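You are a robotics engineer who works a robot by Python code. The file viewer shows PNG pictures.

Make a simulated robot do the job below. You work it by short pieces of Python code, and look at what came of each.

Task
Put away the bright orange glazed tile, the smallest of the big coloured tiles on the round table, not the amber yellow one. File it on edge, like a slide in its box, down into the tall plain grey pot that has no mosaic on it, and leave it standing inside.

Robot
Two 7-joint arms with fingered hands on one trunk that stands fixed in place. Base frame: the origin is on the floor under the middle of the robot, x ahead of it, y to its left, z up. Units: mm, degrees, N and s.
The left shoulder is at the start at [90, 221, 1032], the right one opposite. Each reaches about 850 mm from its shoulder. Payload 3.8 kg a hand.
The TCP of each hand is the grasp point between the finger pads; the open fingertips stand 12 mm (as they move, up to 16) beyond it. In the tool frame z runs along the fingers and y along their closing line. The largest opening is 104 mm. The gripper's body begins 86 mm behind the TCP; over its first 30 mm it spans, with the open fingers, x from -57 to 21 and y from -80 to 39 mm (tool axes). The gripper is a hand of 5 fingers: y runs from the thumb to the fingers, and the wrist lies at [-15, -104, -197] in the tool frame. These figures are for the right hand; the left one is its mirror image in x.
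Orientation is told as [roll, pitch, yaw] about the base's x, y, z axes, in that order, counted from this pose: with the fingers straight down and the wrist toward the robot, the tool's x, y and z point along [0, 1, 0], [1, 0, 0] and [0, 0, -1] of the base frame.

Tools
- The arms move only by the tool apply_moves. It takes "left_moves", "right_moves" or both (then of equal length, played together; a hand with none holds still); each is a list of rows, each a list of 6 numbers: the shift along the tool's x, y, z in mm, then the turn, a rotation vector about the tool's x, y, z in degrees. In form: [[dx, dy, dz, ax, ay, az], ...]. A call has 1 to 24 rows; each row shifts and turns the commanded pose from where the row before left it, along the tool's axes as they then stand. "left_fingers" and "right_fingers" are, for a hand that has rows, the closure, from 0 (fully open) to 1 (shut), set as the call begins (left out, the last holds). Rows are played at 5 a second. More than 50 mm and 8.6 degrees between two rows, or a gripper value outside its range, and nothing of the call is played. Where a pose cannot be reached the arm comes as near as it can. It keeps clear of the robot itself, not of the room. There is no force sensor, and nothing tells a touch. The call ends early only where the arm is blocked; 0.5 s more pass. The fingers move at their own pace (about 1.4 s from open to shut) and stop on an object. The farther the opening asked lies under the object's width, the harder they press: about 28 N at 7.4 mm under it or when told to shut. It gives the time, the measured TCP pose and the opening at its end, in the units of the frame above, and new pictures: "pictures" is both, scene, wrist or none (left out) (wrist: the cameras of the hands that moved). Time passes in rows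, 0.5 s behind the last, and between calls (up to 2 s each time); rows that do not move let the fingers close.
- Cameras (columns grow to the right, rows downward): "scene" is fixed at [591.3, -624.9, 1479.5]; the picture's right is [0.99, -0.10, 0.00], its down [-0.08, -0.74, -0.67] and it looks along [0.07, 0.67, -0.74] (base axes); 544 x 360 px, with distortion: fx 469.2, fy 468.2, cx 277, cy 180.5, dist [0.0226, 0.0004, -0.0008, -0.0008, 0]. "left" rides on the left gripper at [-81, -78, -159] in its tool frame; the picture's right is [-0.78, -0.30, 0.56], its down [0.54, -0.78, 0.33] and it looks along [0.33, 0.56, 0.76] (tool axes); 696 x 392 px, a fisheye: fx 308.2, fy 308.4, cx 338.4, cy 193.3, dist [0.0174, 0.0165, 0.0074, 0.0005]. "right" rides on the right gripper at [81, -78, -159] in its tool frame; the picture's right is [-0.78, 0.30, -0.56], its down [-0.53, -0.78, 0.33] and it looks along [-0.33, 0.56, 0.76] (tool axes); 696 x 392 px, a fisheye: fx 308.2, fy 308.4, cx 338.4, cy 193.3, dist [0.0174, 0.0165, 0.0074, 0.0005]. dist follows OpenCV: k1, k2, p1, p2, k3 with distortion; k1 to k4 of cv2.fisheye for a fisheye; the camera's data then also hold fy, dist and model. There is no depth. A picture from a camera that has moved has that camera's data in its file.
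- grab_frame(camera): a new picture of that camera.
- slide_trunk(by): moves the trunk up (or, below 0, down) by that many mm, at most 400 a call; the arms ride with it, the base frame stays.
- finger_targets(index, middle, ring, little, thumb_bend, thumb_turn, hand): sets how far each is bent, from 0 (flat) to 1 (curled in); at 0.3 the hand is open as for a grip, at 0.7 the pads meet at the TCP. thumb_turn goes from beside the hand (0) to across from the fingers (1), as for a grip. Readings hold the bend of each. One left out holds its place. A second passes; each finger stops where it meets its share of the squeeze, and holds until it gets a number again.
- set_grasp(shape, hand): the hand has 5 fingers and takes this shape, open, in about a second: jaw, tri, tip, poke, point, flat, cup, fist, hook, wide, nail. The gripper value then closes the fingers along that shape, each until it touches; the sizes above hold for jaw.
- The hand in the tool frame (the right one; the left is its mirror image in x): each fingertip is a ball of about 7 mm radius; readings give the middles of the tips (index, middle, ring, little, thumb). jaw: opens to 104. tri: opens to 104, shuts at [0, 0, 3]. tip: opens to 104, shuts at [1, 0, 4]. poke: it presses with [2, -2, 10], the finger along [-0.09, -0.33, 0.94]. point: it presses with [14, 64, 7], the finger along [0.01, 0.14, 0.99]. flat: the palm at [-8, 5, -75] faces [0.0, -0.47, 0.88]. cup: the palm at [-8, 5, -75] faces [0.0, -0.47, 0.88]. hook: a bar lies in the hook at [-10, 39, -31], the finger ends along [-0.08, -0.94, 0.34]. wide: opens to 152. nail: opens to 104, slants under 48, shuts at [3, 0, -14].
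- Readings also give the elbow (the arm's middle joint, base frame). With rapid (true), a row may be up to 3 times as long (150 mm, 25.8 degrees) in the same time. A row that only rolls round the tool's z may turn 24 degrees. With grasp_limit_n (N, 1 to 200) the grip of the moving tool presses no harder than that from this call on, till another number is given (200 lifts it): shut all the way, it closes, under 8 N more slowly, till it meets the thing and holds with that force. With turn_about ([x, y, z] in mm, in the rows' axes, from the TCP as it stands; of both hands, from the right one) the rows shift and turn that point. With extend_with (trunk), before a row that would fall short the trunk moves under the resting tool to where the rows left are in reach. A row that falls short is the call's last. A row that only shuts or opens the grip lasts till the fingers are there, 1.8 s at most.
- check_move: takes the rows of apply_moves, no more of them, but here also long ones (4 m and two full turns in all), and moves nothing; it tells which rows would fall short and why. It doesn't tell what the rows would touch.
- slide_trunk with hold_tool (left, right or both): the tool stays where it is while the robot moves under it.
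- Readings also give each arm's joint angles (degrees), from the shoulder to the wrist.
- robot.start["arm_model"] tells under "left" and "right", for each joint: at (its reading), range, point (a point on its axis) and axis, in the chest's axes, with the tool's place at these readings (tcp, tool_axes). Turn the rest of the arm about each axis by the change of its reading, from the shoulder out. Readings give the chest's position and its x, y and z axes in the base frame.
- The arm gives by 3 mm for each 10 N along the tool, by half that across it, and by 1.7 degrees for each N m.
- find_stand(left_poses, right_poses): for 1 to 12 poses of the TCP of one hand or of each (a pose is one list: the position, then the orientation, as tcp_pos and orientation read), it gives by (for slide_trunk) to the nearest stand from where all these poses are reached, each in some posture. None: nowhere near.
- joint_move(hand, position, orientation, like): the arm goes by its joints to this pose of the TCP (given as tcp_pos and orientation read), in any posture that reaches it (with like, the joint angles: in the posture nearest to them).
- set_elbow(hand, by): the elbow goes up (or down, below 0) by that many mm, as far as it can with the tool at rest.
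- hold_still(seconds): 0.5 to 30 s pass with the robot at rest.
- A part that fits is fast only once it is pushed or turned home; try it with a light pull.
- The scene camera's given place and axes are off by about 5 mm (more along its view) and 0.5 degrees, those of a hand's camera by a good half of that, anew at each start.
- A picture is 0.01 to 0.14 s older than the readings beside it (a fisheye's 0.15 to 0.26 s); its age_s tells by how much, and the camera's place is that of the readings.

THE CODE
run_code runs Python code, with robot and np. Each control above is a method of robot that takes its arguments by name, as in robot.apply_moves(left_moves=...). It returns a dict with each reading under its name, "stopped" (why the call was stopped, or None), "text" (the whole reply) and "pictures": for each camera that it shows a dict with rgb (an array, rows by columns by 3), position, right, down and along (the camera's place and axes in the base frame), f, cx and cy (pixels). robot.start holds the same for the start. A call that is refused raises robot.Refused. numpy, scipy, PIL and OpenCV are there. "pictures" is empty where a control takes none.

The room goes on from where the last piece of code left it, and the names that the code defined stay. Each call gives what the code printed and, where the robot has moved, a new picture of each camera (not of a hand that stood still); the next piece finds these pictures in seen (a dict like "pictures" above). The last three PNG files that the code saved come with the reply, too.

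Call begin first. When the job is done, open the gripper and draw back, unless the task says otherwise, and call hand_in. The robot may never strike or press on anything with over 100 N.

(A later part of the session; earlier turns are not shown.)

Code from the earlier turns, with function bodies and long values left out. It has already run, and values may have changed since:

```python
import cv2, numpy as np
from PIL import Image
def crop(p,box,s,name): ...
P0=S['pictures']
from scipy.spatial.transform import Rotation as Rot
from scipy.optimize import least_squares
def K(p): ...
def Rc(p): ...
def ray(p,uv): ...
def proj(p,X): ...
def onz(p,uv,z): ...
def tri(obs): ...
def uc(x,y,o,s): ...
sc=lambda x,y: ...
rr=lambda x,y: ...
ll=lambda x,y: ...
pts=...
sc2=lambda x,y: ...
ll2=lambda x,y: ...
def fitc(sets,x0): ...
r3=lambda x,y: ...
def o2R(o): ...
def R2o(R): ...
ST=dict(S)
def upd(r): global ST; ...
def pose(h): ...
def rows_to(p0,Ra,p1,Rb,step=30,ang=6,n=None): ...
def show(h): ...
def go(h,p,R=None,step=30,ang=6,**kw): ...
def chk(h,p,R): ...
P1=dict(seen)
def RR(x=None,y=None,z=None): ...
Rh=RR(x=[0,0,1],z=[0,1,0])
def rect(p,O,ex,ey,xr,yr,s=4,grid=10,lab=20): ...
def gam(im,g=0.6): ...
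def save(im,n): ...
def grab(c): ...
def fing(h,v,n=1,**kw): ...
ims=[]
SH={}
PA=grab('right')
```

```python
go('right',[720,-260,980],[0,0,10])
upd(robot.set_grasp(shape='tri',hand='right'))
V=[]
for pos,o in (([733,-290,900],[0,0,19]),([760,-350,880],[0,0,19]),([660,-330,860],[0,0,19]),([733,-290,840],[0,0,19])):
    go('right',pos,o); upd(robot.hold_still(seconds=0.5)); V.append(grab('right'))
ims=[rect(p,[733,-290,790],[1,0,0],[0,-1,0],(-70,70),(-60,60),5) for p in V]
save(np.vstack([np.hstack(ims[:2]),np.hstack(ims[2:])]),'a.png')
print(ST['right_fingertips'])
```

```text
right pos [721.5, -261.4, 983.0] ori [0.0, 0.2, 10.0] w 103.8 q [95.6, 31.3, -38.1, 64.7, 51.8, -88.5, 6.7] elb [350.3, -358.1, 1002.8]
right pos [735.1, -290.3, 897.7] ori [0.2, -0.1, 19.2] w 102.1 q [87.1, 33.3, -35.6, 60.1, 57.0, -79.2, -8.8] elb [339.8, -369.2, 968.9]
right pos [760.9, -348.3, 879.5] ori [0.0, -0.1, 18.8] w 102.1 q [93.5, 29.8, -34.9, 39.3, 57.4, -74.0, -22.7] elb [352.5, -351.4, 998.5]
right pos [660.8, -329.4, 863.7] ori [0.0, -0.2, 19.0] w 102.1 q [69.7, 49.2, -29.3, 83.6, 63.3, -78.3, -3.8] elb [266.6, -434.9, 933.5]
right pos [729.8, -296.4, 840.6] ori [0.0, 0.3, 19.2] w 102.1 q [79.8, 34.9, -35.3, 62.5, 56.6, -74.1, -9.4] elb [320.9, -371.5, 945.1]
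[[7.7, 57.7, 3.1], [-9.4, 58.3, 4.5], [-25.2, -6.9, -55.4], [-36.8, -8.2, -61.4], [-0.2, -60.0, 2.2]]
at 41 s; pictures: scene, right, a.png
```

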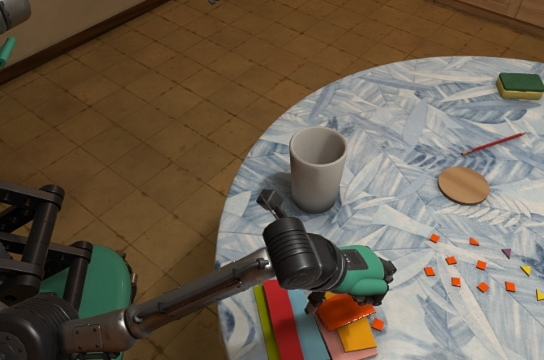

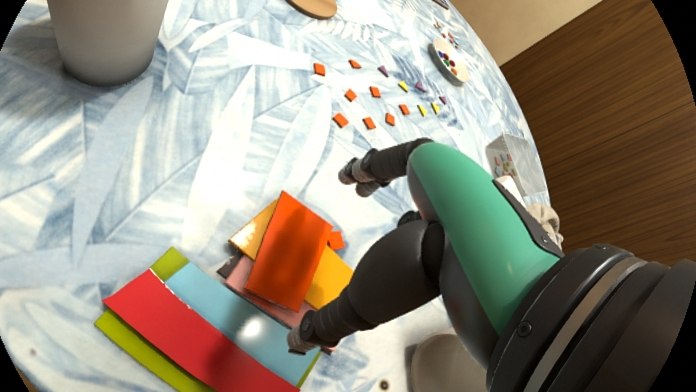

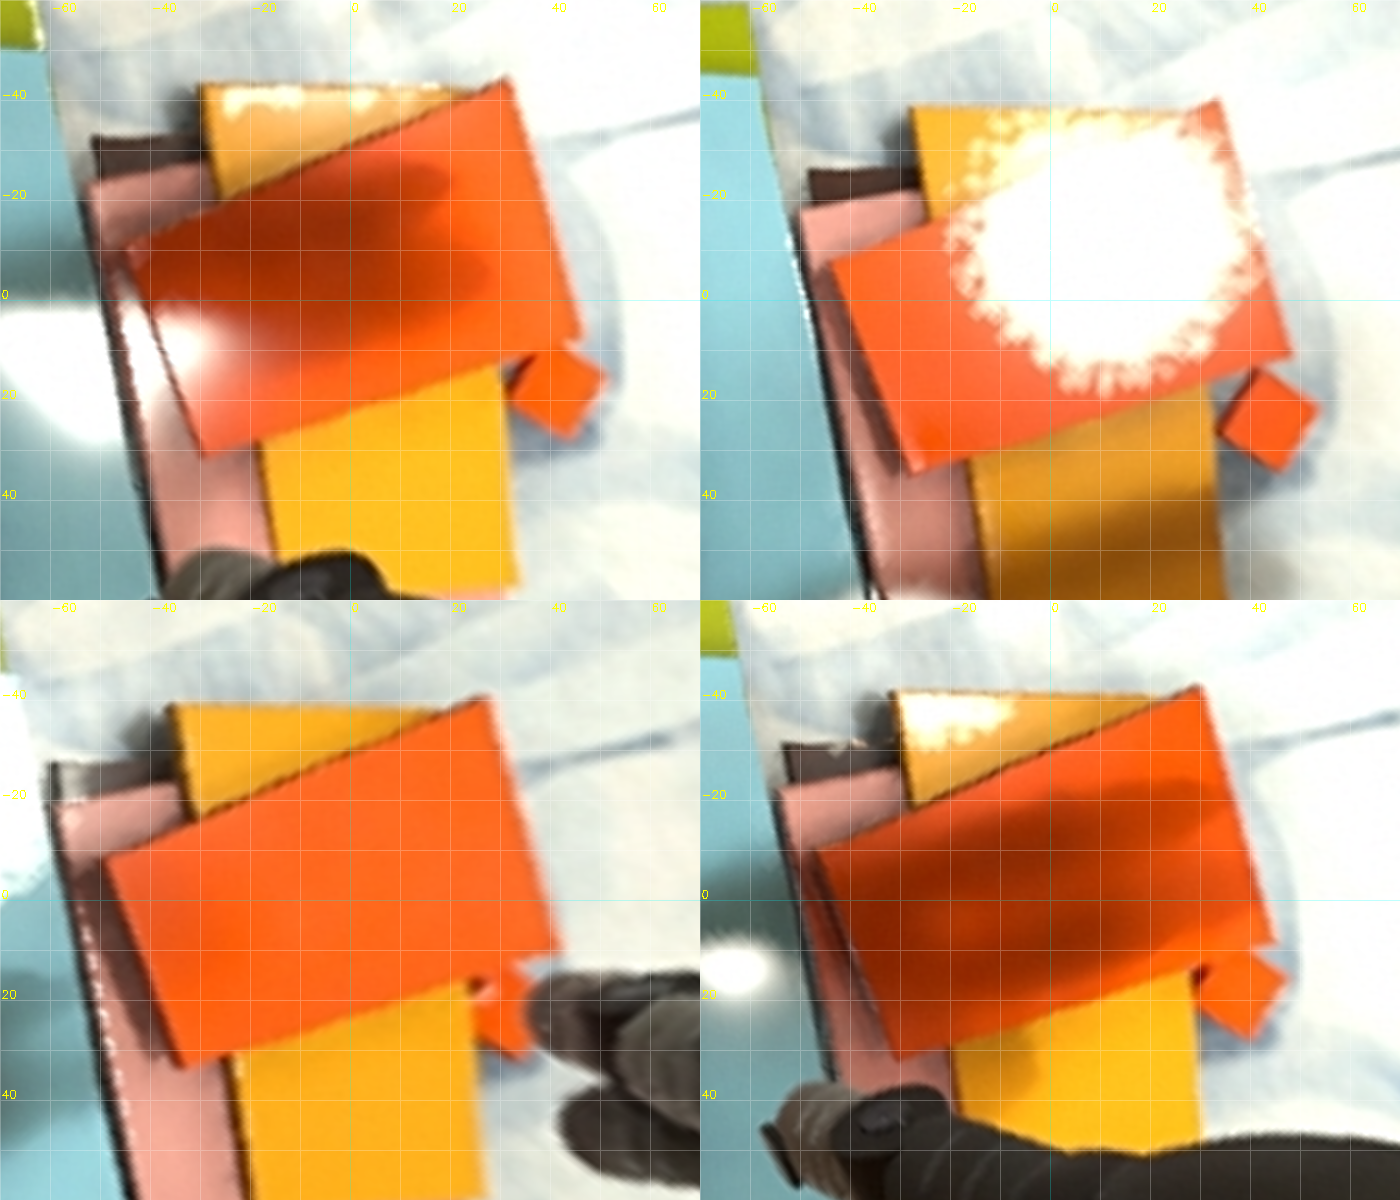

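```python
views=[('r',P0['right']),('r',P1['right']),('r',PA)]+[('r',v) for v in V]+[('l',P0['left']),('l',P1['left']),('s',P0['scene']),('s',P1['scene'])]
def flat(p,s=1.0):
    xr=(500,1050);yr=(-500,200)
    im=rect(p,[0,0,770],[1,0,0],[0,1,0],xr,yr,s,grid=0)
    return im
def clothmask(im):
    f=cv2.GaussianBlur(im,(0,0),1.5).astype(float)
    m=(f.mean(2)>70)&(f[...,2]>f[...,0]*0.86)&(f[...,1]<f[...,2]*1.15)&(f[...,1]<f[...,0]*1.35)
    return m
FL=[flat(p) for _,p in views]
G=[]
for im in FL:
    g=cv2.cvtColor(im,cv2.COLOR_RGB2GRAY).astype(np.float32); G.append(cv2.GaussianBlur(g,(0,0),1.2)-cv2.GaussianBlur(g,(0,0),8))
M=[clothmask(im) for im in FL]
matches=[];h=22;sr=16
for i in range(len(views)):
  for j in range(i+1,len(views)):
    if views[i][0]=='s' and views[j][0]=='s': continue
    for cy in range(50,650,30):
      for cx in range(50,500,30):
        if M[i][cy-h:cy+h+1,cx-h:cx+h+1].mean()<.97 or M[j][cy-h:cy+h+1,cx-h:cx+h+1].mean()<.97: continue
        t=G[i][cy-h:cy+h+1,cx-h:cx+h+1]
        if t.std()<3: continue
        c=cv2.matchTemplate(G[j][cy-h-sr:cy+h+sr+1,cx-h-sr:cx+h+sr+1],t,cv2.TM_CCOEFF_NORMED)
        _,mx,_,(a,b)=cv2.minMaxLoc(c)
        if mx<.8 or a in(0,2*sr) or b in (0,2*sr): continue
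        dxx=c[b,a-1]-2*mx+c[b,a+1];dyy=c[b-1,a]-2*mx+c[b+1,a];dxy=(c[b+1,a+1]+c[b-1,a-1]-c[b+1,a-1]-c[b-1,a+1])/4
        H=np.array([[dxx,dxy],[dxy,dyy]])
        if np.linalg.eigvalsh(H)[1]>-0.012: continue
        d=-np.linalg.solve(H,[(c[b,a+1]-c[b,a-1])/2,(c[b+1,a]-c[b-1,a])/2])
        Xi=np.array([500+cx,-500+cy,770.]);Xj=Xi+[a-sr+d[0],b-sr+d[1],0]
        di=Rc(views[i][1])@(Xi-views[i][1]['position']);dj=Rc(views[j][1])@(Xj-views[j][1]['position'])
        matches.append((i,j,di/np.linalg.norm(di),dj/np.linalg.norm(dj)))
print(len(matches))
I=np.array([m[0] for m in matches]);J=np.array([m[1] for m in matches]);DI=np.array([m[2] for m in matches]);DJ=np.array([m[3] for m in matches])
print(np.bincount(np.r_[I,J]))
off={'r':0,'l':6,'s':12};nv=len(views)
RC=[Rc(p) for _,p in views]
def cams(x):
    Ps=[];Rs=[]
    for k,(c,p) in enumerate(views):
        e=x[off[c]:off[c]+6]+x[19+6*k:25+6*k]
        Ps.append(p['position']+RC[k].T@e[:3]);Rs.append(RC[k].T@Rot.from_rotvec(np.radians(e[3:])).as_matrix())
    return np.array(Ps),np.array(Rs)
def res(x):
    Ps,Rs=cams(x);z=770+x[18]
    def hit(I,D):
        d=np.einsum('nij,nj->ni',Rs[I],D);return Ps[I]+d*((z-Ps[I][:,2])/d[:,2])[:,None]
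    r=(hit(I,DI)-hit(J,DJ))[:,:2].ravel()/1.0
    r=np.sign(r)*np.sqrt(2*(np.sqrt(1+r**2)-1))
    pri=np.r_[x[:3]/2,x[3:6]/.3,x[6:9]/2,x[9:12]/.3,x[12:15]/5,x[15:18]/.5]
    pv=np.concatenate([x[19+6*k:25+6*k]/(np.array([.5,.5,.5,.1,.1,.1]) if views[k][0]!='s' else 0.01) for k in range(nv)])
    return np.r_[r,pri,pv]
sol=least_squares(res,np.zeros(19+6*nv));x=sol.x
np.set_printoptions(precision=2,suppress=True)
print('r',x[:6],'l',x[6:12],'s',x[12:18],'table',770+x[18]);print(x[19:].reshape(-1,6));print(np.std(sol.fun[:2*len(matches)]),np.std(res(x*0)[:2*len(matches)]))
```

```text
2559
[518 618 398 457 438 423 360 485 417 556 448]
r [ 1.53  0.84 -2.92  0.05  0.01  0.09] l [ 0.85  2.75  5.48 -0.33  0.11  0.14] s [ 0.03 -0.11 -6.96 -0.34  0.   -0.1 ] table 762.7594819899498
[[ 0.09  0.4  -0.5  -0.01 -0.01  0.07]
 [-0.01 -0.15  0.8  -0.   -0.08 -0.05]
 [-0.28  0.22  0.54  0.04  0.05 -0.04]
 [ 0.35 -0.17  0.11 -0.14  0.11  0.  ]
 [-0.38  0.35  0.18  0.08 -0.08  0.  ]
 [ 0.31 -0.14 -1.61  0.07 -0.01 -0.01]
 [ 0.02 -0.46  0.3  -0.02  0.03  0.04]
 [ 0.02  0.01  0.31  0.16 -0.15 -0.1 ]
 [ 0.03  0.16  0.03 -0.2   0.16  0.12]
 [ 0.   -0.   -0.    0.   -0.   -0.  ]
 [-0.    0.    0.   -0.    0.    0.  ]]
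0.27457200601621773 2.467176593676558
at 41 s; pictures: none, as the robot has not moved
```

```python
CAL={'right':x[0:6].copy(),'left':x[6:12].copy(),'scene':x[12:18].copy()}
def fix(p,c,e=None):
    e=CAL[c] if e is None else e
    q=dict(p);R=Rc(p);q['position']=p['position']+R.T@e[:3]
    Mx=R.T@Rot.from_rotvec(np.radians(e[3:])).as_matrix();q['right'],q['down'],q['along']=Mx.T
    return q
def tipsW(h):
    p,R=pose(h);return p+np.array(ST[h+'_fingertips'])@R.T
def ballview(p,C,r=7,s=12,w=20):
    d=C-p['position'];d/=np.linalg.norm(d);ex=np.cross(p['down'],d);ex/=np.linalg.norm(ex);ey=np.cross(d,ex)
    im=gam(rect(p,C,ex,ey,(-w,w),(-w,w),s,grid=0));cv2.circle(im,(w*s,w*s),int(r*s),(0,255,0),1);return im
tw=tipsW('right')
save(np.vstack([np.hstack([ballview(q,tw[k]) for k in (0,1,4)]) for q in (V[3],fix(V[3],'right'))]),'a.png')
# corners read from the rectified views (z=790)
cor={0:[(511,77),(583,335),(204,457),(122,249)],1:[(1219,98),(1292,355),(914,474),(833,264)],2:[(487,696),(562,953),(183,1067),(107,859)],3:[(1201,685),(1274,944),(896,1061),(817,850)]}
Ps,Rs=cams(x)
def vv(k):
    q=dict(views[k][1]);q['position']=Ps[k];q['right'],q['down'],q['along']=Rs[k].T;return q
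OC=[]
for c in range(4):
    obs=[]
    for k in range(4):
        u,v=cor[k][c];u-=700*(k%2);v-=600*(k//2)
        W=np.array([733-70+u/5,-290+60-v/5,790]);obs.append((vv(3+k),proj(V[k],W)[0]))
    obs+=[(vv(9),pts['o%d'%(c+1)][0][1]),(vv(0),pts['o%d'%(c+1)][1][1]),(vv(7),pts['o%d'%(c+1)][2][1])]
    X,e=tri(obs);OC.append(X);print(X,np.abs(e).max(),tri(obs[:4])[0])
OC=np.array(OC);print([np.linalg.norm(OC[i]-OC[(i+1)%4]) for i in range(4)])
for k,o in pts.items():
    X,e=tri([(vv(9),o[0][1]),(vv(0),o[1][1]),(vv(7),o[2][1])]);print(k,X,np.abs(e).max())
```

```text
[ 769.45 -248.12  781.63] 0.6162553140667342 [ 770.12 -247.9   780.86]
[ 784.28 -302.16  782.69] 0.8202453284762328 [ 784.29 -301.9   782.61]
[ 705.33 -326.21  782.17] 0.9627378771962185 [ 705.67 -326.8   781.14]
[ 688.82 -282.85  781.  ] 0.7939815581473226 [ 688.64 -282.74  782.48]
[np.float64(56.05522308048102), np.float64(82.52392797686755), np.float64(46.41468206953339), np.float64(87.79581827683583)]
o1 [ 769.17 -248.34  781.6 ] 0.4048821654785115
o2 [ 784.32 -302.59  782.77] 0.6676650963661359
o3 [ 705.3  -325.69  782.17] 0.5041250389092227
o4 [ 688.54 -282.85  780.88] 0.25618295224910526
am1 [ 706.56 -249.45  776.22] 0.24733427603638347
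am3 [ 723.94 -358.54  775.85] 0.19500521981933616
am2 [ 772.69 -355.36  777.2 ] 0.78686460540996
g1 [ 591.72 -228.17  766.49] 0.39431765443043787
g2 [ 671.82 -224.78  765.75] 0.3754473473117059
r1 [ 607.43 -222.1   776.5 ] 0.6589808512727586
r2 [ 646.51 -227.11  776.63] 0.9626681142520397
at 41 s; pictures: a.png
```

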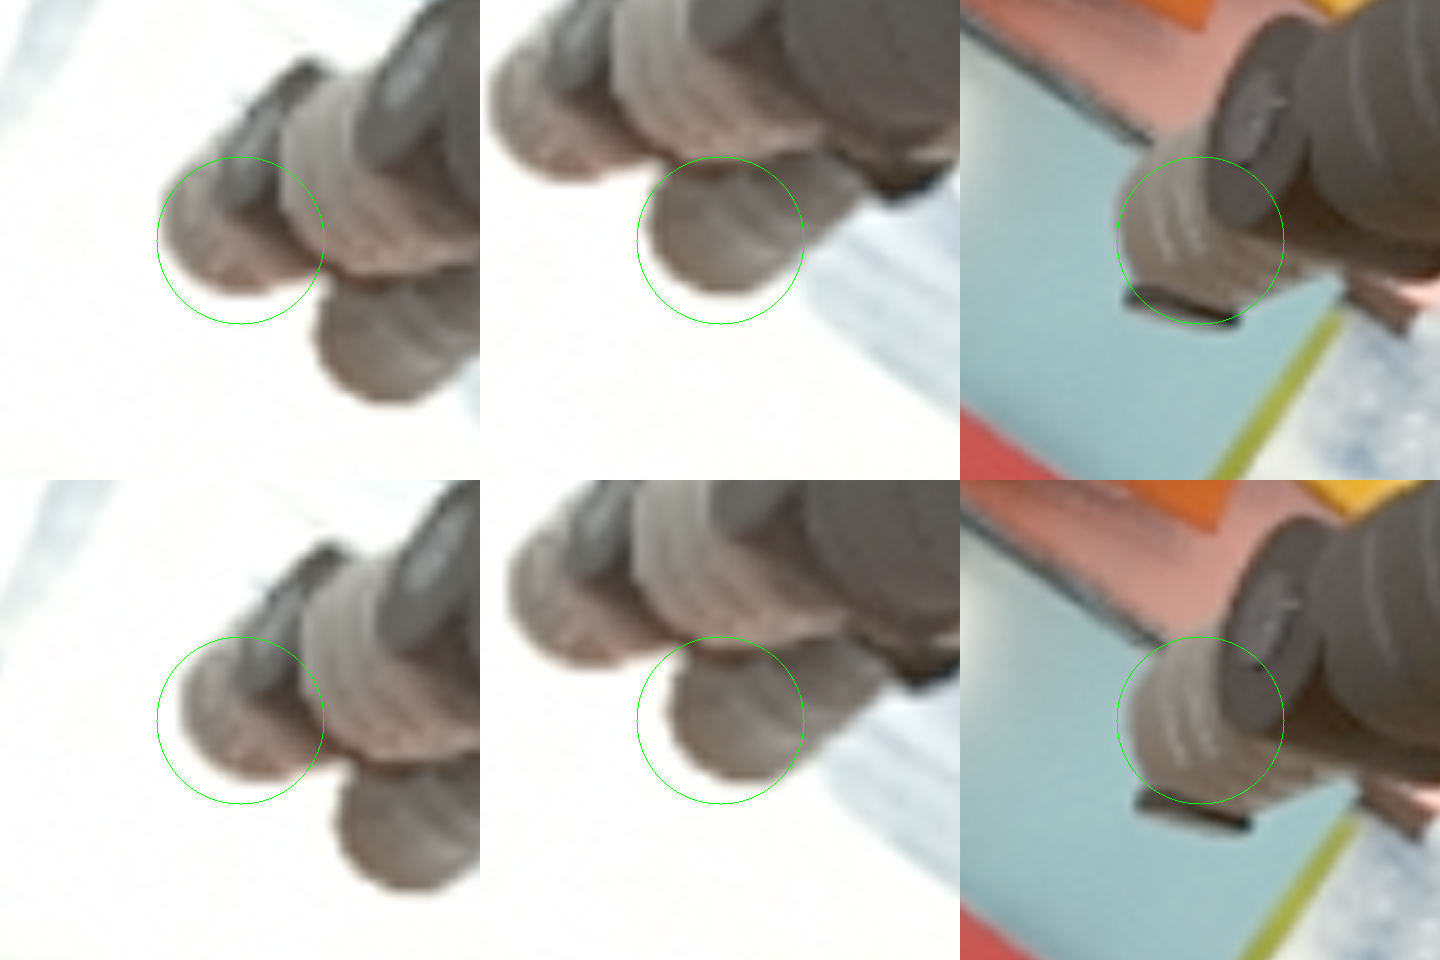

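```python
def go2(h,p,R,**kw):
    go(h,p,R,**kw); 
V2=[]
go('right',[730,-296,900],[0,0,19])
for pos,o in (([700,-330,900],[0,0,55]),([700,-300,930],[-25,0,20]),([700,-300,930],[0,0,-25]),([680,-280,930],[0,-30,10]),([680,-260,950],[35,0,0]),([700,-300,920],[0,15,19])):
    r=chk('right',pos,o)
    if 'every row' not in r['text']: continue
    go('right',pos,o); upd(robot.hold_still(seconds=0.5)); V2.append((grab('right'),pose('right'),np.array(ST['right_fingertips'])))
print(len(V2))
```

```text
right pos [731.1, -293.8, 901.4] ori [0.0, 0.2, 19.1] w 102.1 q [86.6, 33.6, -34.7, 60.8, 56.4, -80.0, -9.0] elb [334.3, -370.2, 969.8]
every row is in reach
right fingertips at the last pose, as now bent (base frame): [[727.0, -276.0, 895.0], [741.0, -285.0, 894.0], [716.0, -348.0, 953.0], [725.0, -356.0, 960.0], [665.0, -377.0, 896.0]]
right pos [700.3, -329.7, 897.9] ori [-0.4, -0.3, 55.1] w 102.1 q [92.4, 32.7, -30.5, 42.3, 72.8, -91.3, -55.5] elb [342.9, -366.3, 995.3]
every row is in reach
right fingertips at the last pose, as now bent (base frame): [[752.0, -273.0, 924.0], [759.0, -288.0, 930.0], [693.0, -300.0, 991.0], [695.0, -308.0, 1002.0], [644.0, -320.0, 928.0]]
right pos [700.5, -298.5, 930.9] ori [-24.9, 0.0, 19.8] w 102.1 q [83.6, 40.3, -41.6, 84.9, 40.3, -84.4, -3.3] elb [314.0, -395.6, 960.6]
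every row is in reach
right fingertips at the last pose, as now bent (base frame): [[756.0, -317.0, 926.0], [749.0, -333.0, 925.0], [683.0, -319.0, 984.0], [677.0, -330.0, 991.0], [646.0, -274.0, 927.0]]
right pos [700.2, -299.8, 927.8] ori [-0.2, 0.1, -25.2] w 102.1 q [84.4, 33.9, -36.2, 78.1, 30.5, -97.1, 40.8] elb [335.3, -369.5, 957.3]
every row is in reach
right fingertips at the last pose, as now bent (base frame): [[729.0, -263.0, 958.0], [733.0, -279.0, 957.0], [651.0, -310.0, 976.0], [648.0, -323.0, 981.0], [629.0, -288.0, 900.0]]
right pos [678.0, -278.8, 932.0] ori [-0.3, -30.0, 9.8] w 102.1 q [55.4, 53.9, -22.1, 106.8, 44.1, -54.4, 22.3] elb [224.2, -450.7, 906.3]
every row is in reach
right fingertips at the last pose, as now bent (base frame): [[739.0, -252.0, 952.0], [740.0, -266.0, 941.0], [674.0, -313.0, 980.0], [673.0, -327.0, 979.0], [621.0, -260.0, 948.0]]
right pos [679.2, -260.5, 949.8] ori [35.3, 0.2, 0.5] w 102.1 q [74.0, 41.8, -21.4, 78.1, 72.6, -79.6, 25.4] elb [296.7, -407.7, 936.9]
every row is in reach
right fingertips at the last pose, as now bent (base frame): [[751.0, -275.0, 902.0], [757.0, -290.0, 901.0], [717.0, -321.0, 975.0], [721.0, -333.0, 982.0], [646.0, -319.0, 933.0]]
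right pos [701.2, -299.8, 919.4] ori [0.5, 15.0, 19.0] w 102.1 q [97.7, 29.7, -42.6, 49.0, 57.8, -93.5, -10.0] elb [354.0, -346.7, 1015.0]
6
at 57 s; pictures: scene, right
```

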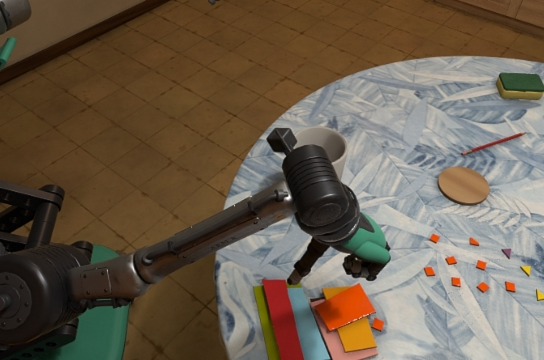

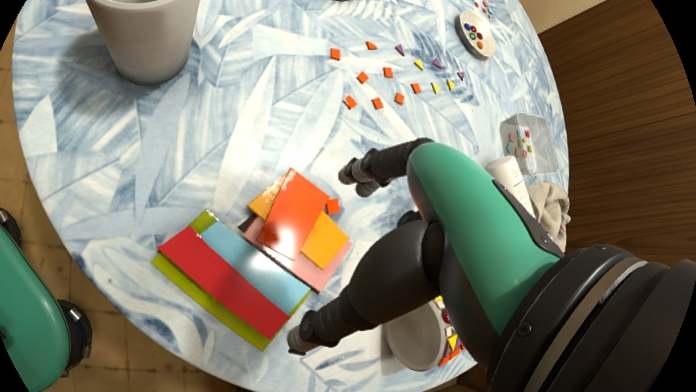

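```python
views=views[:11]+[('r',v[0]) for v in V2]+[('r',SH[('tri',0.95)][0])]
def flat(p,s=1.0): return rect(p,[0,0,764],[1,0,0],[0,1,0],(500,1050),(-500,200),s,grid=0)
FL=[flat(p) for _,p in views];G=[]
for im in FL:
    g=cv2.cvtColor(im,cv2.COLOR_RGB2GRAY).astype(np.float32); G.append(cv2.GaussianBlur(g,(0,0),1.2)-cv2.GaussianBlur(g,(0,0),8))
M=[clothmask(im) for im in FL]
matches=[];h=22;sr=12
for i in range(len(views)):
  for j in range(i+1,len(views)):
    if views[i][0]=='s' and views[j][0]=='s': continue
    mm=[]
    for cy in range(50,650,30):
      for cx in range(50,500,30):
        if M[i][cy-h:cy+h+1,cx-h:cx+h+1].mean()<.97 or M[j][cy-h:cy+h+1,cx-h:cx+h+1].mean()<.97: continue
        t=G[i][cy-h:cy+h+1,cx-h:cx+h+1]
        if t.std()<3: continue
        c=cv2.matchTemplate(G[j][cy-h-sr:cy+h+sr+1,cx-h-sr:cx+h+sr+1],t,cv2.TM_CCOEFF_NORMED)
        _,mx,_,(a,b)=cv2.minMaxLoc(c)
        if mx<.8 or a in(0,2*sr) or b in (0,2*sr): continue
        dxx=c[b,a-1]-2*mx+c[b,a+1];dyy=c[b-1,a]-2*mx+c[b+1,a];dxy=(c[b+1,a+1]+c[b-1,a-1]-c[b+1,a-1]-c[b-1,a+1])/4
        H=np.array([[dxx,dxy],[dxy,dyy]])
        if np.linalg.eigvalsh(H)[1]>-0.012: continue
        d=-np.linalg.solve(H,[(c[b,a+1]-c[b,a-1])/2,(c[b+1,a]-c[b-1,a])/2])
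        Xi=np.array([500+cx,-500+cy,764.]);Xj=Xi+[a-sr+d[0],b-sr+d[1],0]
        di=Rc(views[i][1])@(Xi-views[i][1]['position']);dj=Rc(views[j][1])@(Xj-views[j][1]['position'])
        mm.append((i,j,di/np.linalg.norm(di),dj/np.linalg.norm(dj)))
    matches+=mm[::2]
I=np.array([m[0] for m in matches]);J=np.array([m[1] for m in matches]);DI=np.array([m[2] for m in matches]);DJ=np.array([m[3] for m in matches])
print(np.bincount(np.r_[I,J]));nv=len(views);RC=[Rc(p) for _,p in views]
sol=least_squares(res,np.zeros(19+6*nv));x=sol.x
print('r',x[:6],'l',x[6:12],'s',x[12:18],'table',770+x[18]);print(x[19:].reshape(-1,6));print(np.std(sol.fun[:2*len(matches)]))
cov=np.linalg.inv(sol.jac.T@sol.jac);print('sd',np.sqrt(np.diag(cov))[:19])
print(np.mean([v[2] for v in V2],0),np.std([v[2] for v in V2],0))
Ps,Rs=cams(x);OC=[]
for c in range(4):
    obs=[]
    for k in range(4):
        u,v=cor[k][c];u-=700*(k%2);v-=600*(k//2)
        W=np.array([733-70+u/5,-290+60-v/5,790]);obs.append((vv(3+k),proj(V[k],W)[0]))
    obs+=[(vv(9),pts['o%d'%(c+1)][0][1]),(vv(0),pts['o%d'%(c+1)][1][1]),(vv(7),pts['o%d'%(c+1)][2][1])]
    X,e=tri(obs);OC.append(X);print(X,np.abs(e).max())
OC=np.array(OC);print([np.linalg.norm(OC[i]-OC[(i+1)%4]) for i in range(4)])
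```

```text
[468 546 310 418 404 390 340 354 232 479 394 425 409 488 429 467 410 213]
r [ 0.82  0.27 -0.44  0.09 -0.02 -0.01] l [ 1.56  3.08  7.63 -0.38  0.06  0.07] s [ 2.65  0.93 -5.57 -0.33 -0.07 -0.18] table 760.3916534878749
[[ 0.1   0.24 -0.52 -0.   -0.    0.07]
 [-0.27  0.06  0.67  0.   -0.1  -0.03]
 [-0.49 -0.11  0.29  0.06  0.01 -0.02]
 [ 0.46 -0.24  0.4  -0.12  0.14  0.03]
 [-0.17  0.09  0.48  0.09 -0.06  0.02]
 [ 0.42 -0.26 -1.35  0.06  0.04  0.01]
 [ 0.17 -0.6   0.63 -0.01  0.05  0.06]
 [-0.16 -0.36  0.56  0.17 -0.14 -0.13]
 [ 0.26  0.55 -0.08 -0.21  0.15  0.14]
 [ 0.   -0.    0.    0.    0.    0.  ]
 [ 0.    0.   -0.   -0.   -0.   -0.  ]
 [-0.3  -0.08 -0.53 -0.04  0.01 -0.03]
 [-0.42  0.19 -0.57  0.06 -0.01 -0.02]
 [ 0.    0.66  0.61 -0.11 -0.12  0.12]
 [ 0.05 -0.71  0.26  0.06  0.02 -0.11]
 [ 0.26  0.15 -0.27 -0.02 -0.07 -0.04]
 [ 0.44  0.66 -0.43  0.02  0.03 -0.04]
 [-0.19 -0.04  0.31 -0.05  0.07 -0.03]]
0.23497332689759487
sd [0.33 0.39 0.45 0.04 0.04 0.05 0.7  0.67 0.65 0.08 0.08 0.08 0.87 0.7
 0.92 0.04 0.06 0.04 0.49]
[[  7.7  57.7   3.1]
 [ -9.4  58.3   4.5]
 [-25.2  -6.9 -55.4]
 [-36.8  -8.2 -61.4]
 [ -0.2 -60.    2.2]] [[0. 0. 0.]
 [0. 0. 0.]
 [0. 0. 0.]
 [0. 0. 0.]
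 [0. 0. 0.]]
[ 771.48 -247.45  779.31] 0.622021131790575
[ 786.43 -301.51  780.36] 0.8267085542056805
[ 707.46 -325.71  779.83] 0.9461115091485794
[ 690.84 -282.34  778.68] 0.8188776040112771
[np.float64(56.10492855359499), np.float64(82.59342201894226), np.float64(46.45736773954155), np.float64(87.86316034056462)]
at 57 s; pictures: none, as the robot has not moved
```

```python
CAL={'right':x[0:6].copy(),'left':x[6:12].copy(),'scene':x[12:18].copy()}
TC=np.array([739.1,-289.3])
go('right',[*TC,850],[0,0,19])
fing('right',0.18); fing('right',0.08)
go('right',[*TC,815],[0,0,19],step=12)
go('right',[*TC,800],[0,0,19],step=5)
upd(robot.hold_still(seconds=0.5)); show('right')
print(tipsW('right'))
def look(C,tips=(0,1,4),h='right',w=70,s=5,poly=None,camsl=('right','scene')):
    out=[]
    for c in camsl:
        p=fix(grab(c),c);C=np.array(C,float)
        d=C-p['position'];d/=np.linalg.norm(d);ex=np.cross(d,[0,0,1.]);ex/=np.linalg.norm(ex);ey=np.cross(d,ex)
        im=gam(rect(p,C,ex,ey,(-w,w),(-w*.7,w*.7),s,grid=0),.8)
        def to(X):
            v=X-p['position'];k=((C-p['position'])@d)/(v@d);Y=p['position']+v*k-C
            return (int(round((Y@ex+w)*s)),int(round((Y@ey+w*.7)*s))),k
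        for t in tips:
            q,k=to(tipsW(h)[t]);cv2.circle(im,q,int(7*k*s),(0,255,0),1)
        if poly is not None:
            for X in poly: cv2.drawMarker(im,to(X)[0],(0,0,255),cv2.MARKER_CROSS,10,1)
        out.append(im)
    return out
save(np.vstack(look([*TC,785],poly=OC,s=8)),'a.png')
```

```text
right pos [739.9, -291.6, 846.7] ori [-0.2, -0.3, 18.8] w 102.1 q [83.1, 34.9, -40.0, 60.3, 58.9, -72.0, -8.2] elb [328.9, -373.4, 956.2]
right close 0.18 w 85.6 bend [0.38, 0.37, 0.95, 0.96, 0.37, 0.98] tips [[9.5, 47.7, 4.3], [-8.5, 47.8, 4.5], [-24.2, -6.8, -56.1], [-36.8, -8.2, -61.4], [0.1, -50.9, 3.5]]
right close 0.08 w 96.6 bend [0.34, 0.34, 0.95, 0.96, 0.33, 0.98] tips [[9.0, 50.0, 5.0], [-8.2, 53.8, 4.8], [-24.2, -6.8, -56.1], [-36.8, -8.2, -61.4], [-0.1, -55.0, 2.8]]
right pos [738.8, -288.1, 815.8] ori [0.1, 0.3, 18.9] w 96.5 q [80.3, 34.5, -40.1, 59.7, 58.5, -69.4, -8.6] elb [326.0, -368.8, 940.8]
right pos [738.4, -289.3, 801.0] ori [-0.2, -0.3, 19.3] w 96.5 q [78.4, 34.7, -39.9, 59.9, 58.5, -67.5, -9.7] elb [322.5, -372.0, 936.1]
right pos [738.5, -289.3, 801.0] ori [-0.1, -0.3, 19.3] w 96.5 q [78.4, 34.6, -39.9, 59.8, 58.5, -67.4, -9.7] elb [324.8, -373.5, 934.5]
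[[ 784.42 -264.22  795.66]
 [ 792.01 -279.26  796.5 ]
 [ 739.77 -314.39  857.11]
 [ 742.58 -326.75  862.42]
 [ 686.64 -307.57  797.91]]
at 63 s; pictures: scene, right, a.png
```

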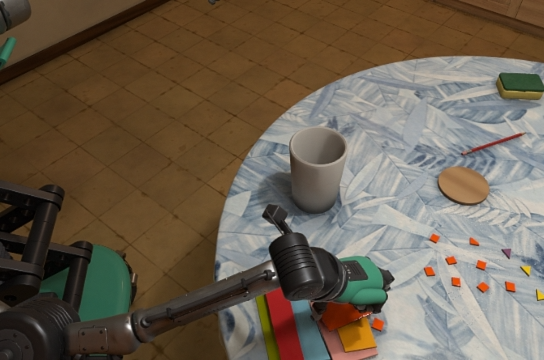

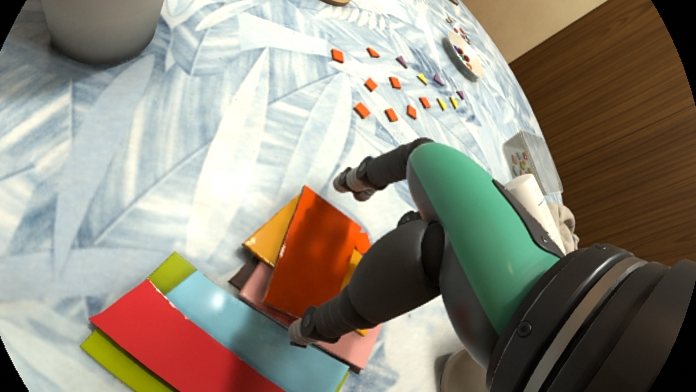

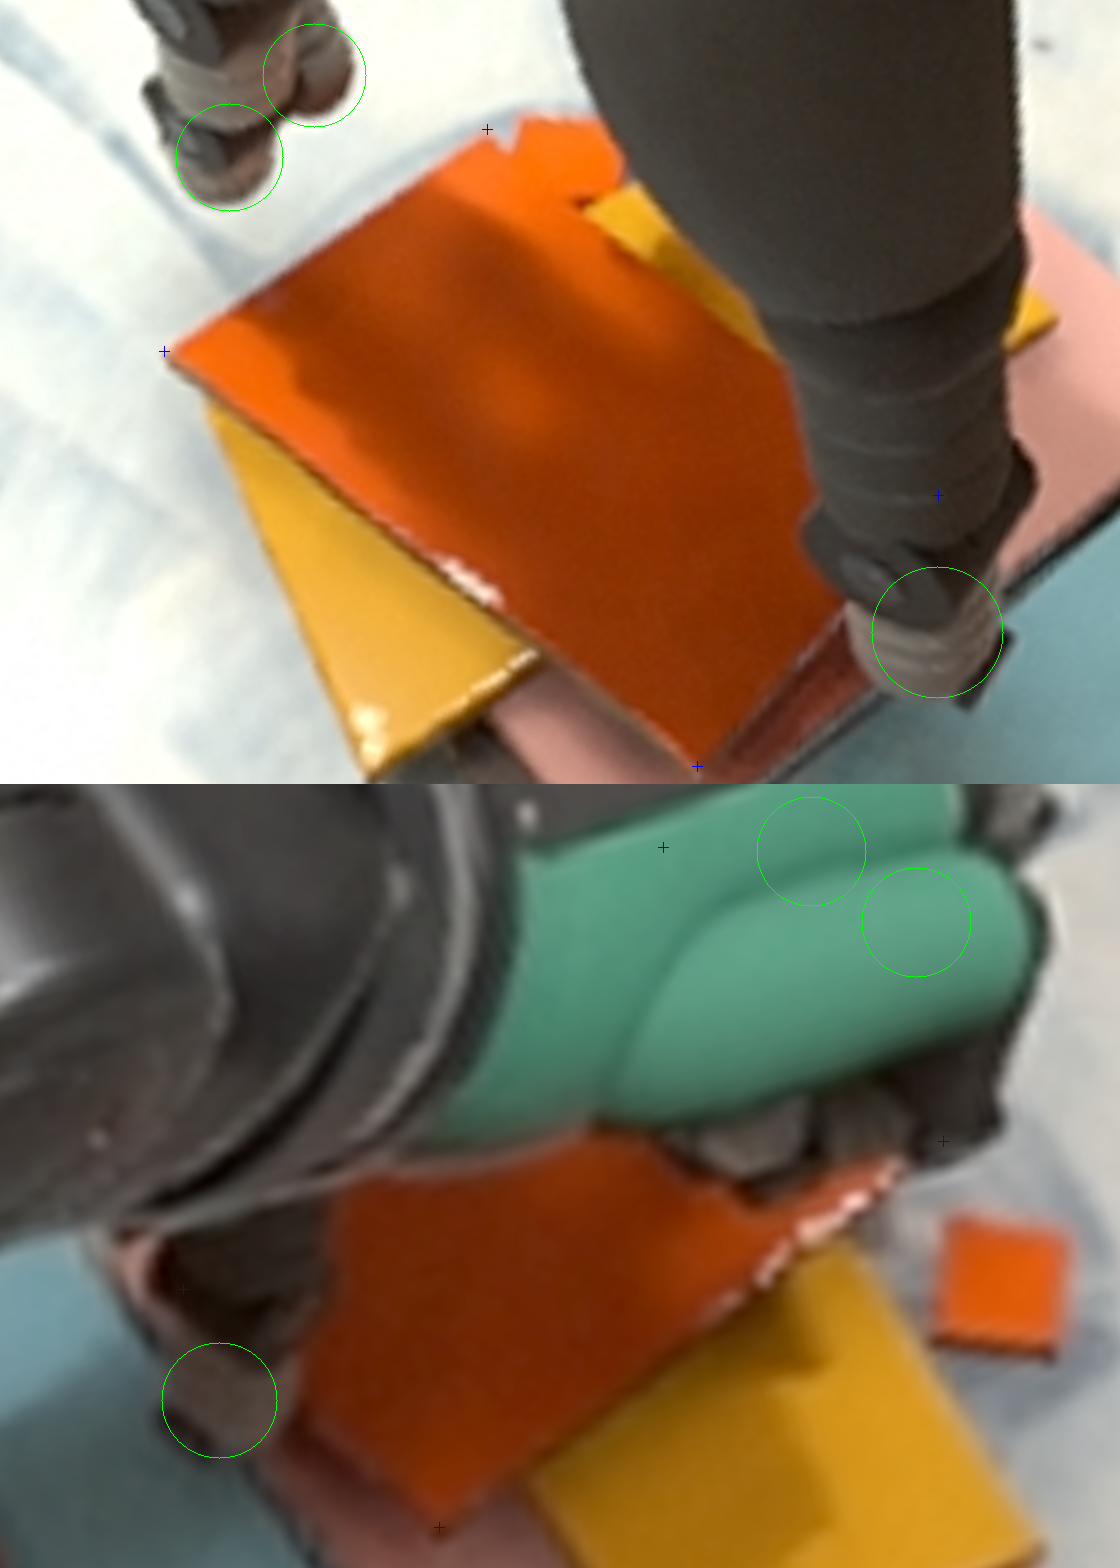

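```python
fing('right',0.0)
TG=TC+1.2*np.array([np.cos(np.radians(19)),np.sin(np.radians(19))])
go('right',[*TG,790],[0,0,19],step=4)
go('right',[*TG,784],[0,0,19],step=2)
upd(robot.hold_still(seconds=0.5)); show('right')
print(tipsW('right'))
save(np.vstack(look([*TC,778],poly=OC,s=8,w=75)),'a.png')
```

```text
right close 0.0 w 103.7 bend [0.3, 0.3, 0.95, 0.96, 0.3, 0.97] tips [[9.1, 57.2, 2.6], [-7.7, 58.0, 4.6], [-24.2, -6.8, -56.1], [-36.8, -8.2, -61.4], [0.0, -58.4, 1.7]]
right pos [741.0, -289.3, 788.8] ori [0.1, 0.3, 18.8] w 103.7 q [78.2, 33.8, -40.1, 58.1, 58.2, -66.7, -9.9] elb [323.2, -367.2, 933.4]
right pos [737.9, -290.2, 786.4] ori [-0.1, -0.2, 18.8] w 103.7 q [77.3, 34.3, -40.0, 59.4, 58.0, -66.1, -9.5] elb [322.3, -370.0, 931.3]
right pos [737.9, -290.2, 786.4] ori [-0.1, -0.2, 18.8] w 103.7 q [77.3, 34.3, -40.0, 59.4, 58.0, -66.1, -9.5] elb [322.3, -370.0, 931.3]
[[ 789.13 -263.15  783.98]
 [ 795.3  -278.8   782.02]
 [ 739.04 -315.27  842.52]
 [ 741.76 -327.65  847.84]
 [ 682.62 -309.02  784.5 ]]
at 66 s; pictures: scene, right, a.png
```

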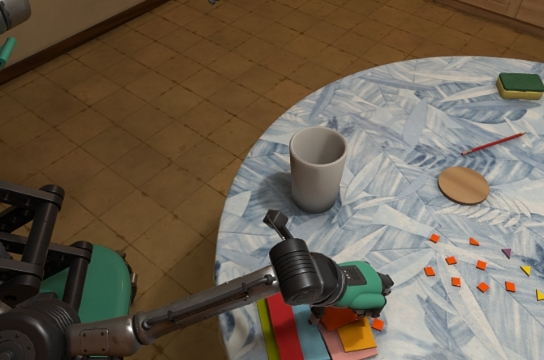

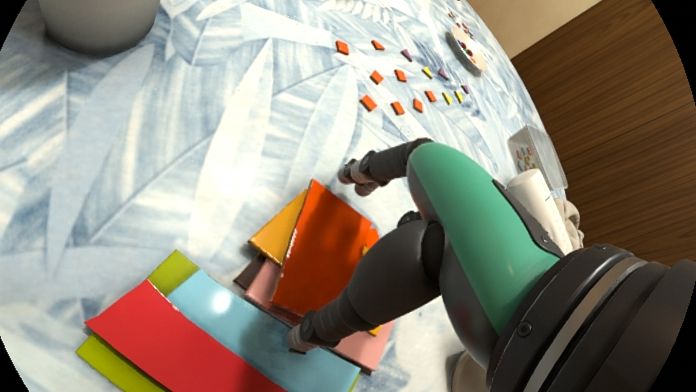

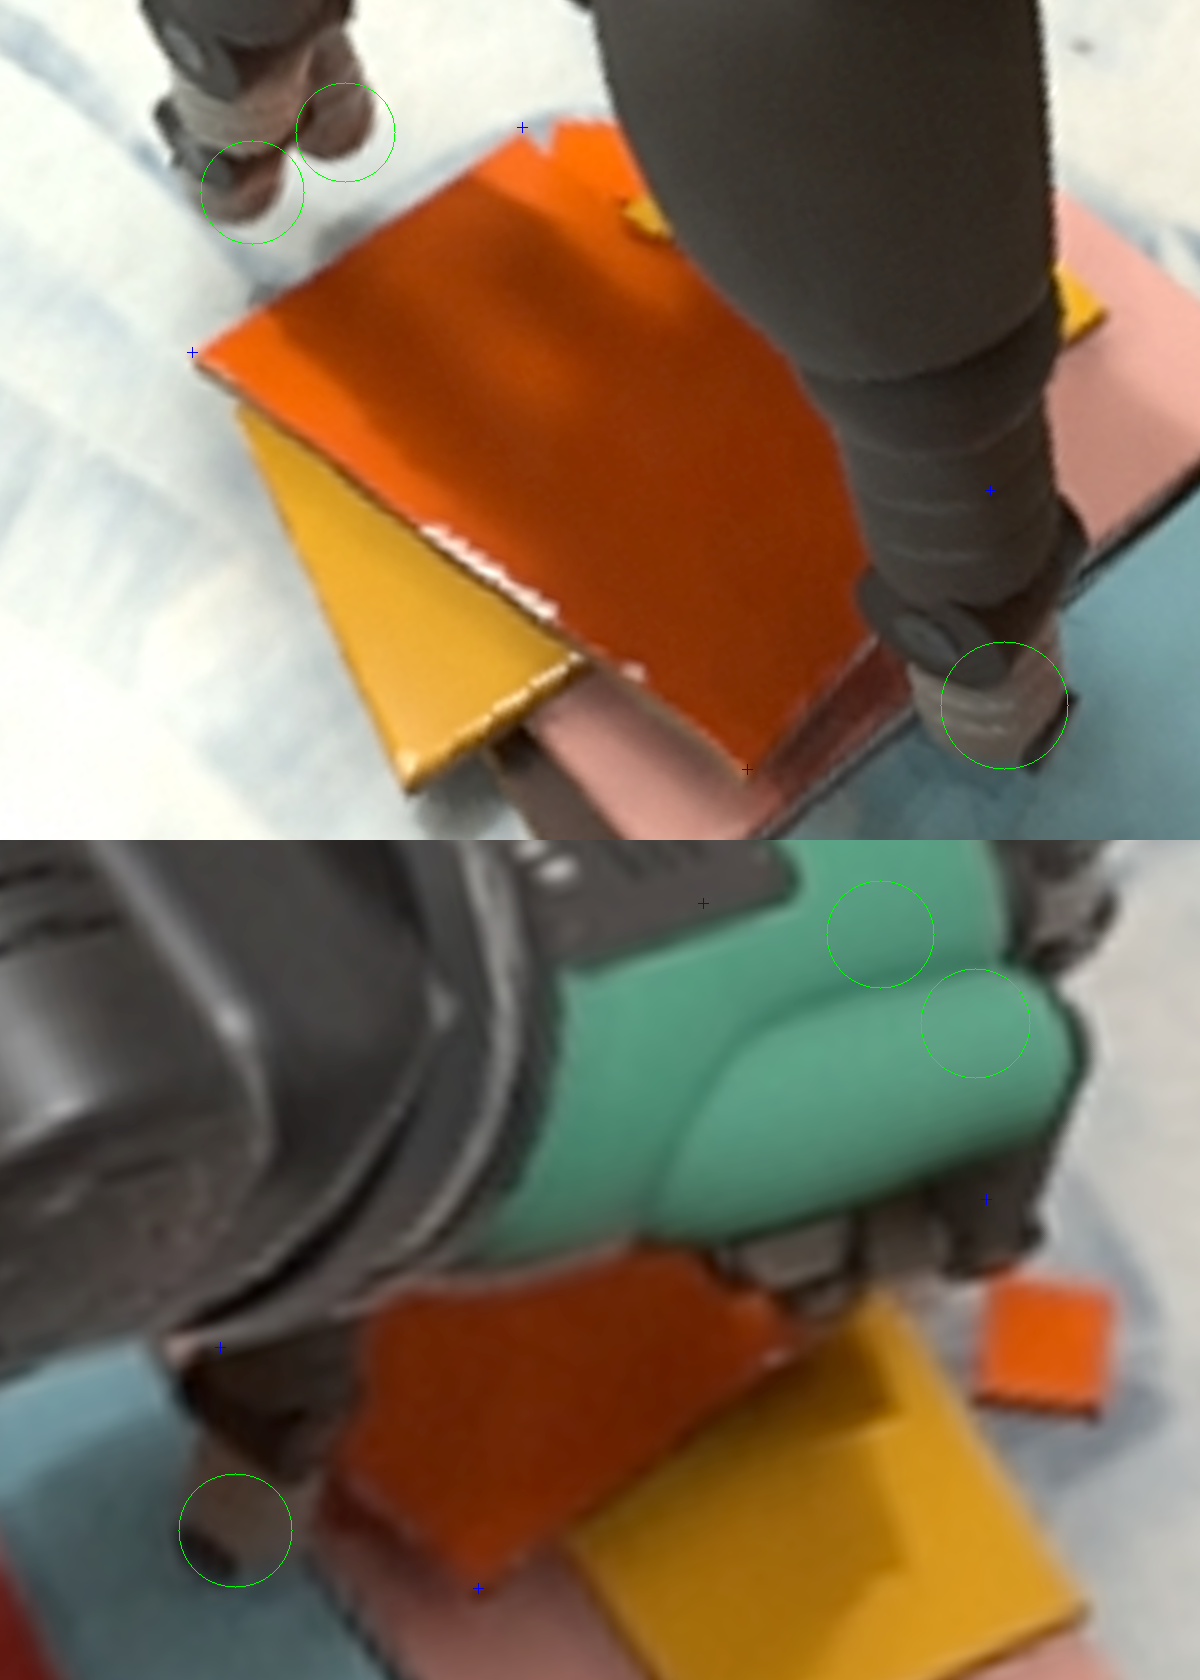

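```python
def rel(h,d,n=2,rv=(0,0,0),**kw):
    p,R=pose(h);d=R.T@np.array(d,float)/n; rv=R.T@np.array(rv,float)/n
    r=upd(robot.apply_moves(**{h+'_moves':[[*map(float,d),*map(float,rv)]]*n+[[0]*6]},**kw));show(h);return r
rel('right',[1.5,0.8,-3.5],3)
print(tipsW('right'))
```

```text
right pos [740.5, -287.3, 782.1] ori [-0.1, -0.2, 18.8] w 103.7 q [77.4, 33.7, -40.1, 58.3, 57.8, -65.5, -9.9] elb [325.1, -367.7, 929.9]
[[ 791.73 -260.25  779.68]
 [ 797.9  -275.9   777.72]
 [ 741.64 -312.37  838.22]
 [ 744.36 -324.75  843.54]
 [ 685.22 -306.12  780.2 ]]
at 67 s; pictures: scene, right
```

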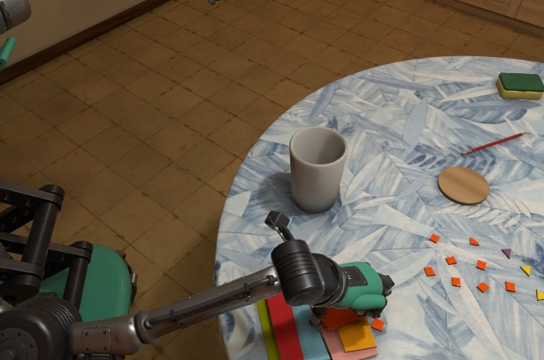

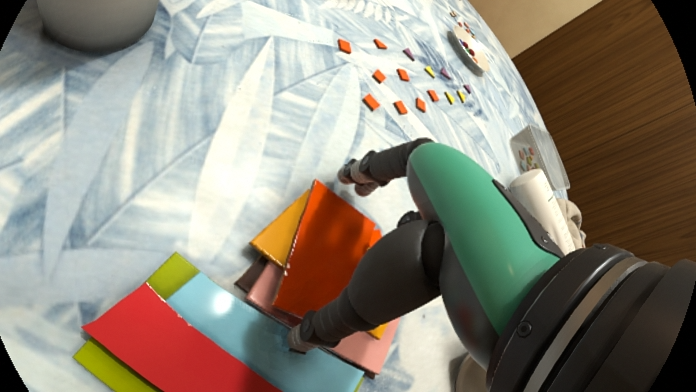

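```python
rel('right',[-0.5,-1.0,-1.0],1)
print(tipsW('right'))
save(np.vstack(look([*TC,778],poly=OC,s=8,w=75)),'a.png')
```

```text
right pos [742.0, -289.2, 782.2] ori [-0.1, -0.2, 18.8] w 103.7 q [77.4, 33.7, -40.0, 58.1, 57.9, -65.4, -10.1] elb [325.1, -367.7, 929.9]
[[ 793.23 -262.15  779.78]
 [ 799.4  -277.8   777.82]
 [ 743.14 -314.27  838.32]
 [ 745.86 -326.65  843.64]
 [ 686.72 -308.02  780.3 ]]
at 68 s; pictures: scene, a.png
```

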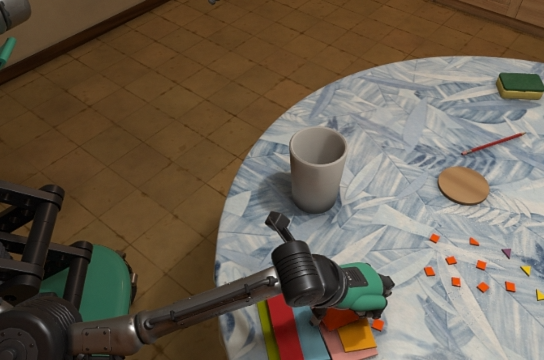

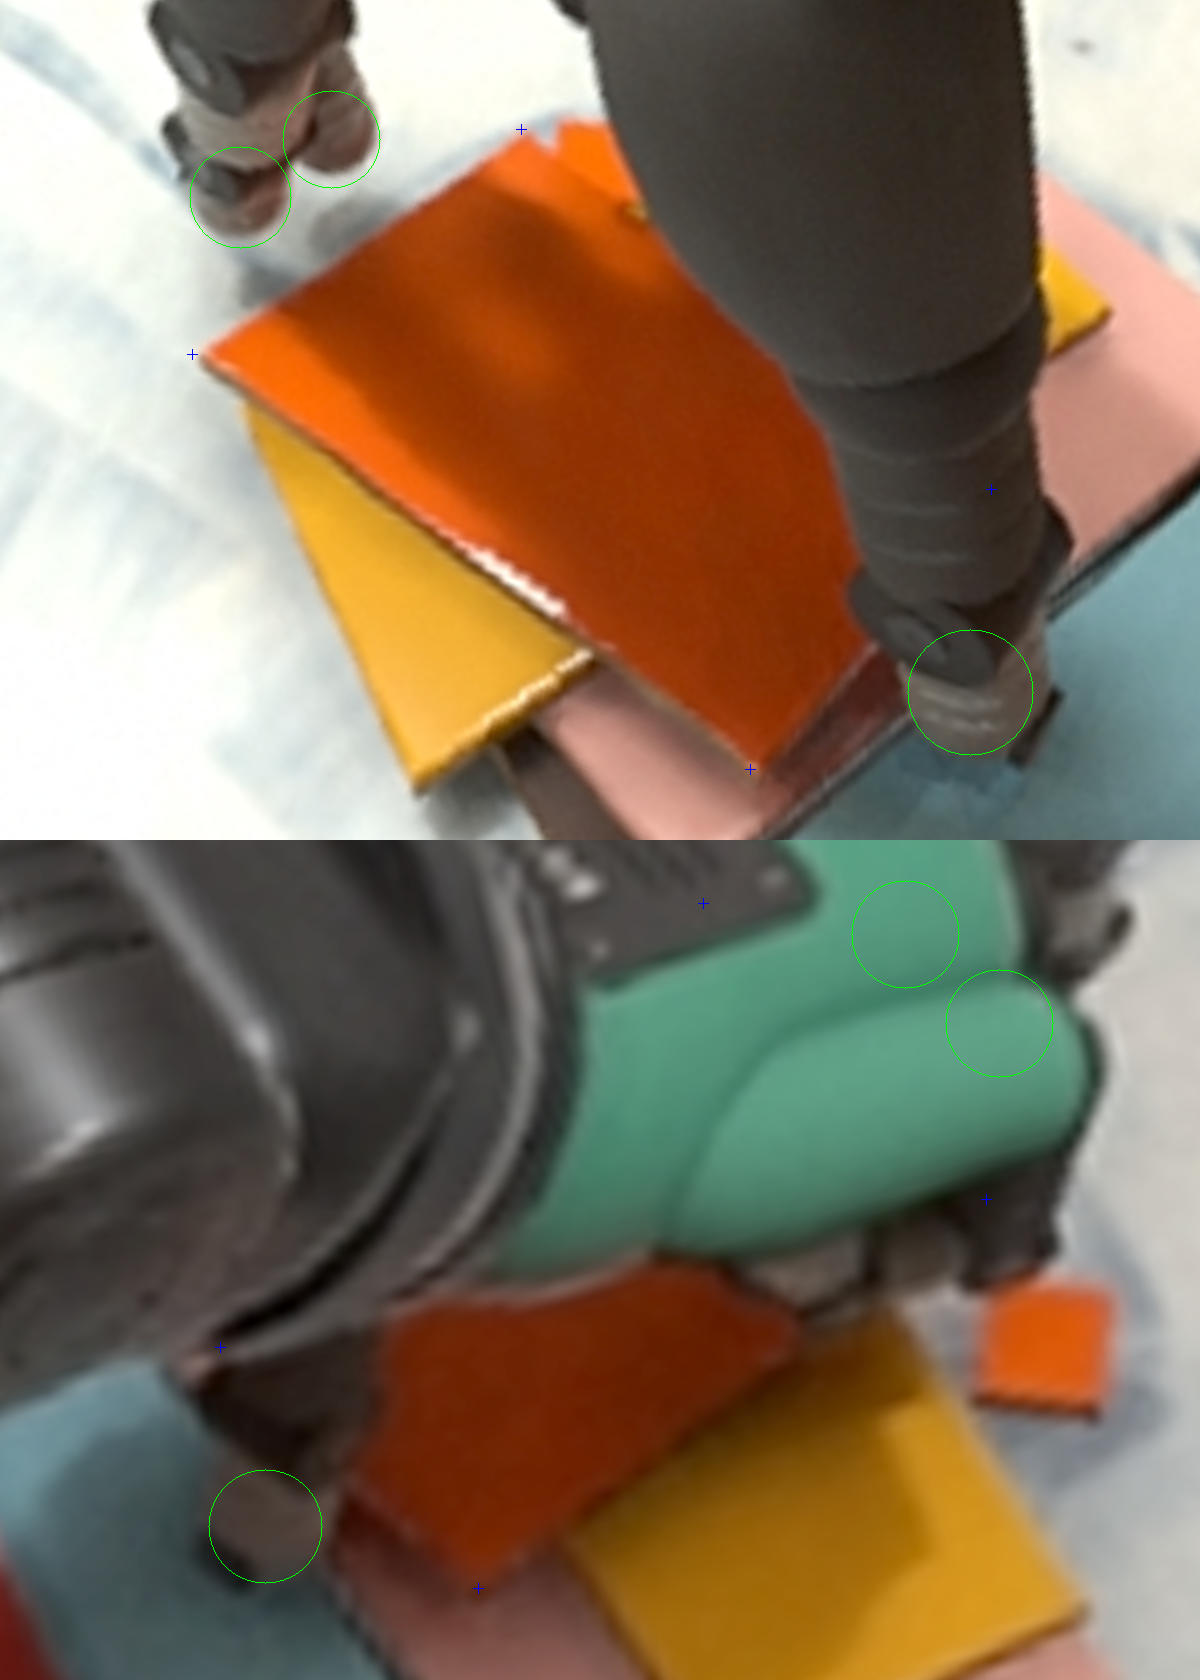

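```python
fing('right',1.0,grasp_limit_n=7)
upd(robot.hold_still(seconds=1.0)); show('right'); print(ST['right_fingertips'])
print(tipsW('right'))
save(np.vstack(look([*TC,778],poly=OC,s=8,w=75)),'a.png')
```

```text
right close 1.0 w 85.2 bend [0.36, 0.4, 0.95, 0.96, 0.37, 0.98] tips [[8.3, 50.7, 4.0], [-7.6, 45.9, 3.8], [-24.2, -6.8, -56.1], [-36.8, -8.2, -61.4], [0.7, -52.8, 2.7]]
right pos [742.0, -289.2, 782.2] ori [-0.1, -0.2, 18.8] w 85.2 q [77.4, 33.7, -40.0, 58.1, 57.9, -65.4, -10.1] elb [325.1, -367.7, 929.9]
[[8.4, 48.4, 5.0], [-8.1, 46.9, 4.3], [-25.4, -6.4, -62.9], [-36.7, -7.4, -68.3], [-0.4, -48.4, 3.2]]
[[ 785.13 -265.65  777.35]
 [ 789.02 -281.76  778.08]
 [ 743.88 -315.27  845.12]
 [ 746.56 -326.29  850.54]
 [ 696.32 -305.18  778.83]]
at 70 s; pictures: scene, right, a.png
```

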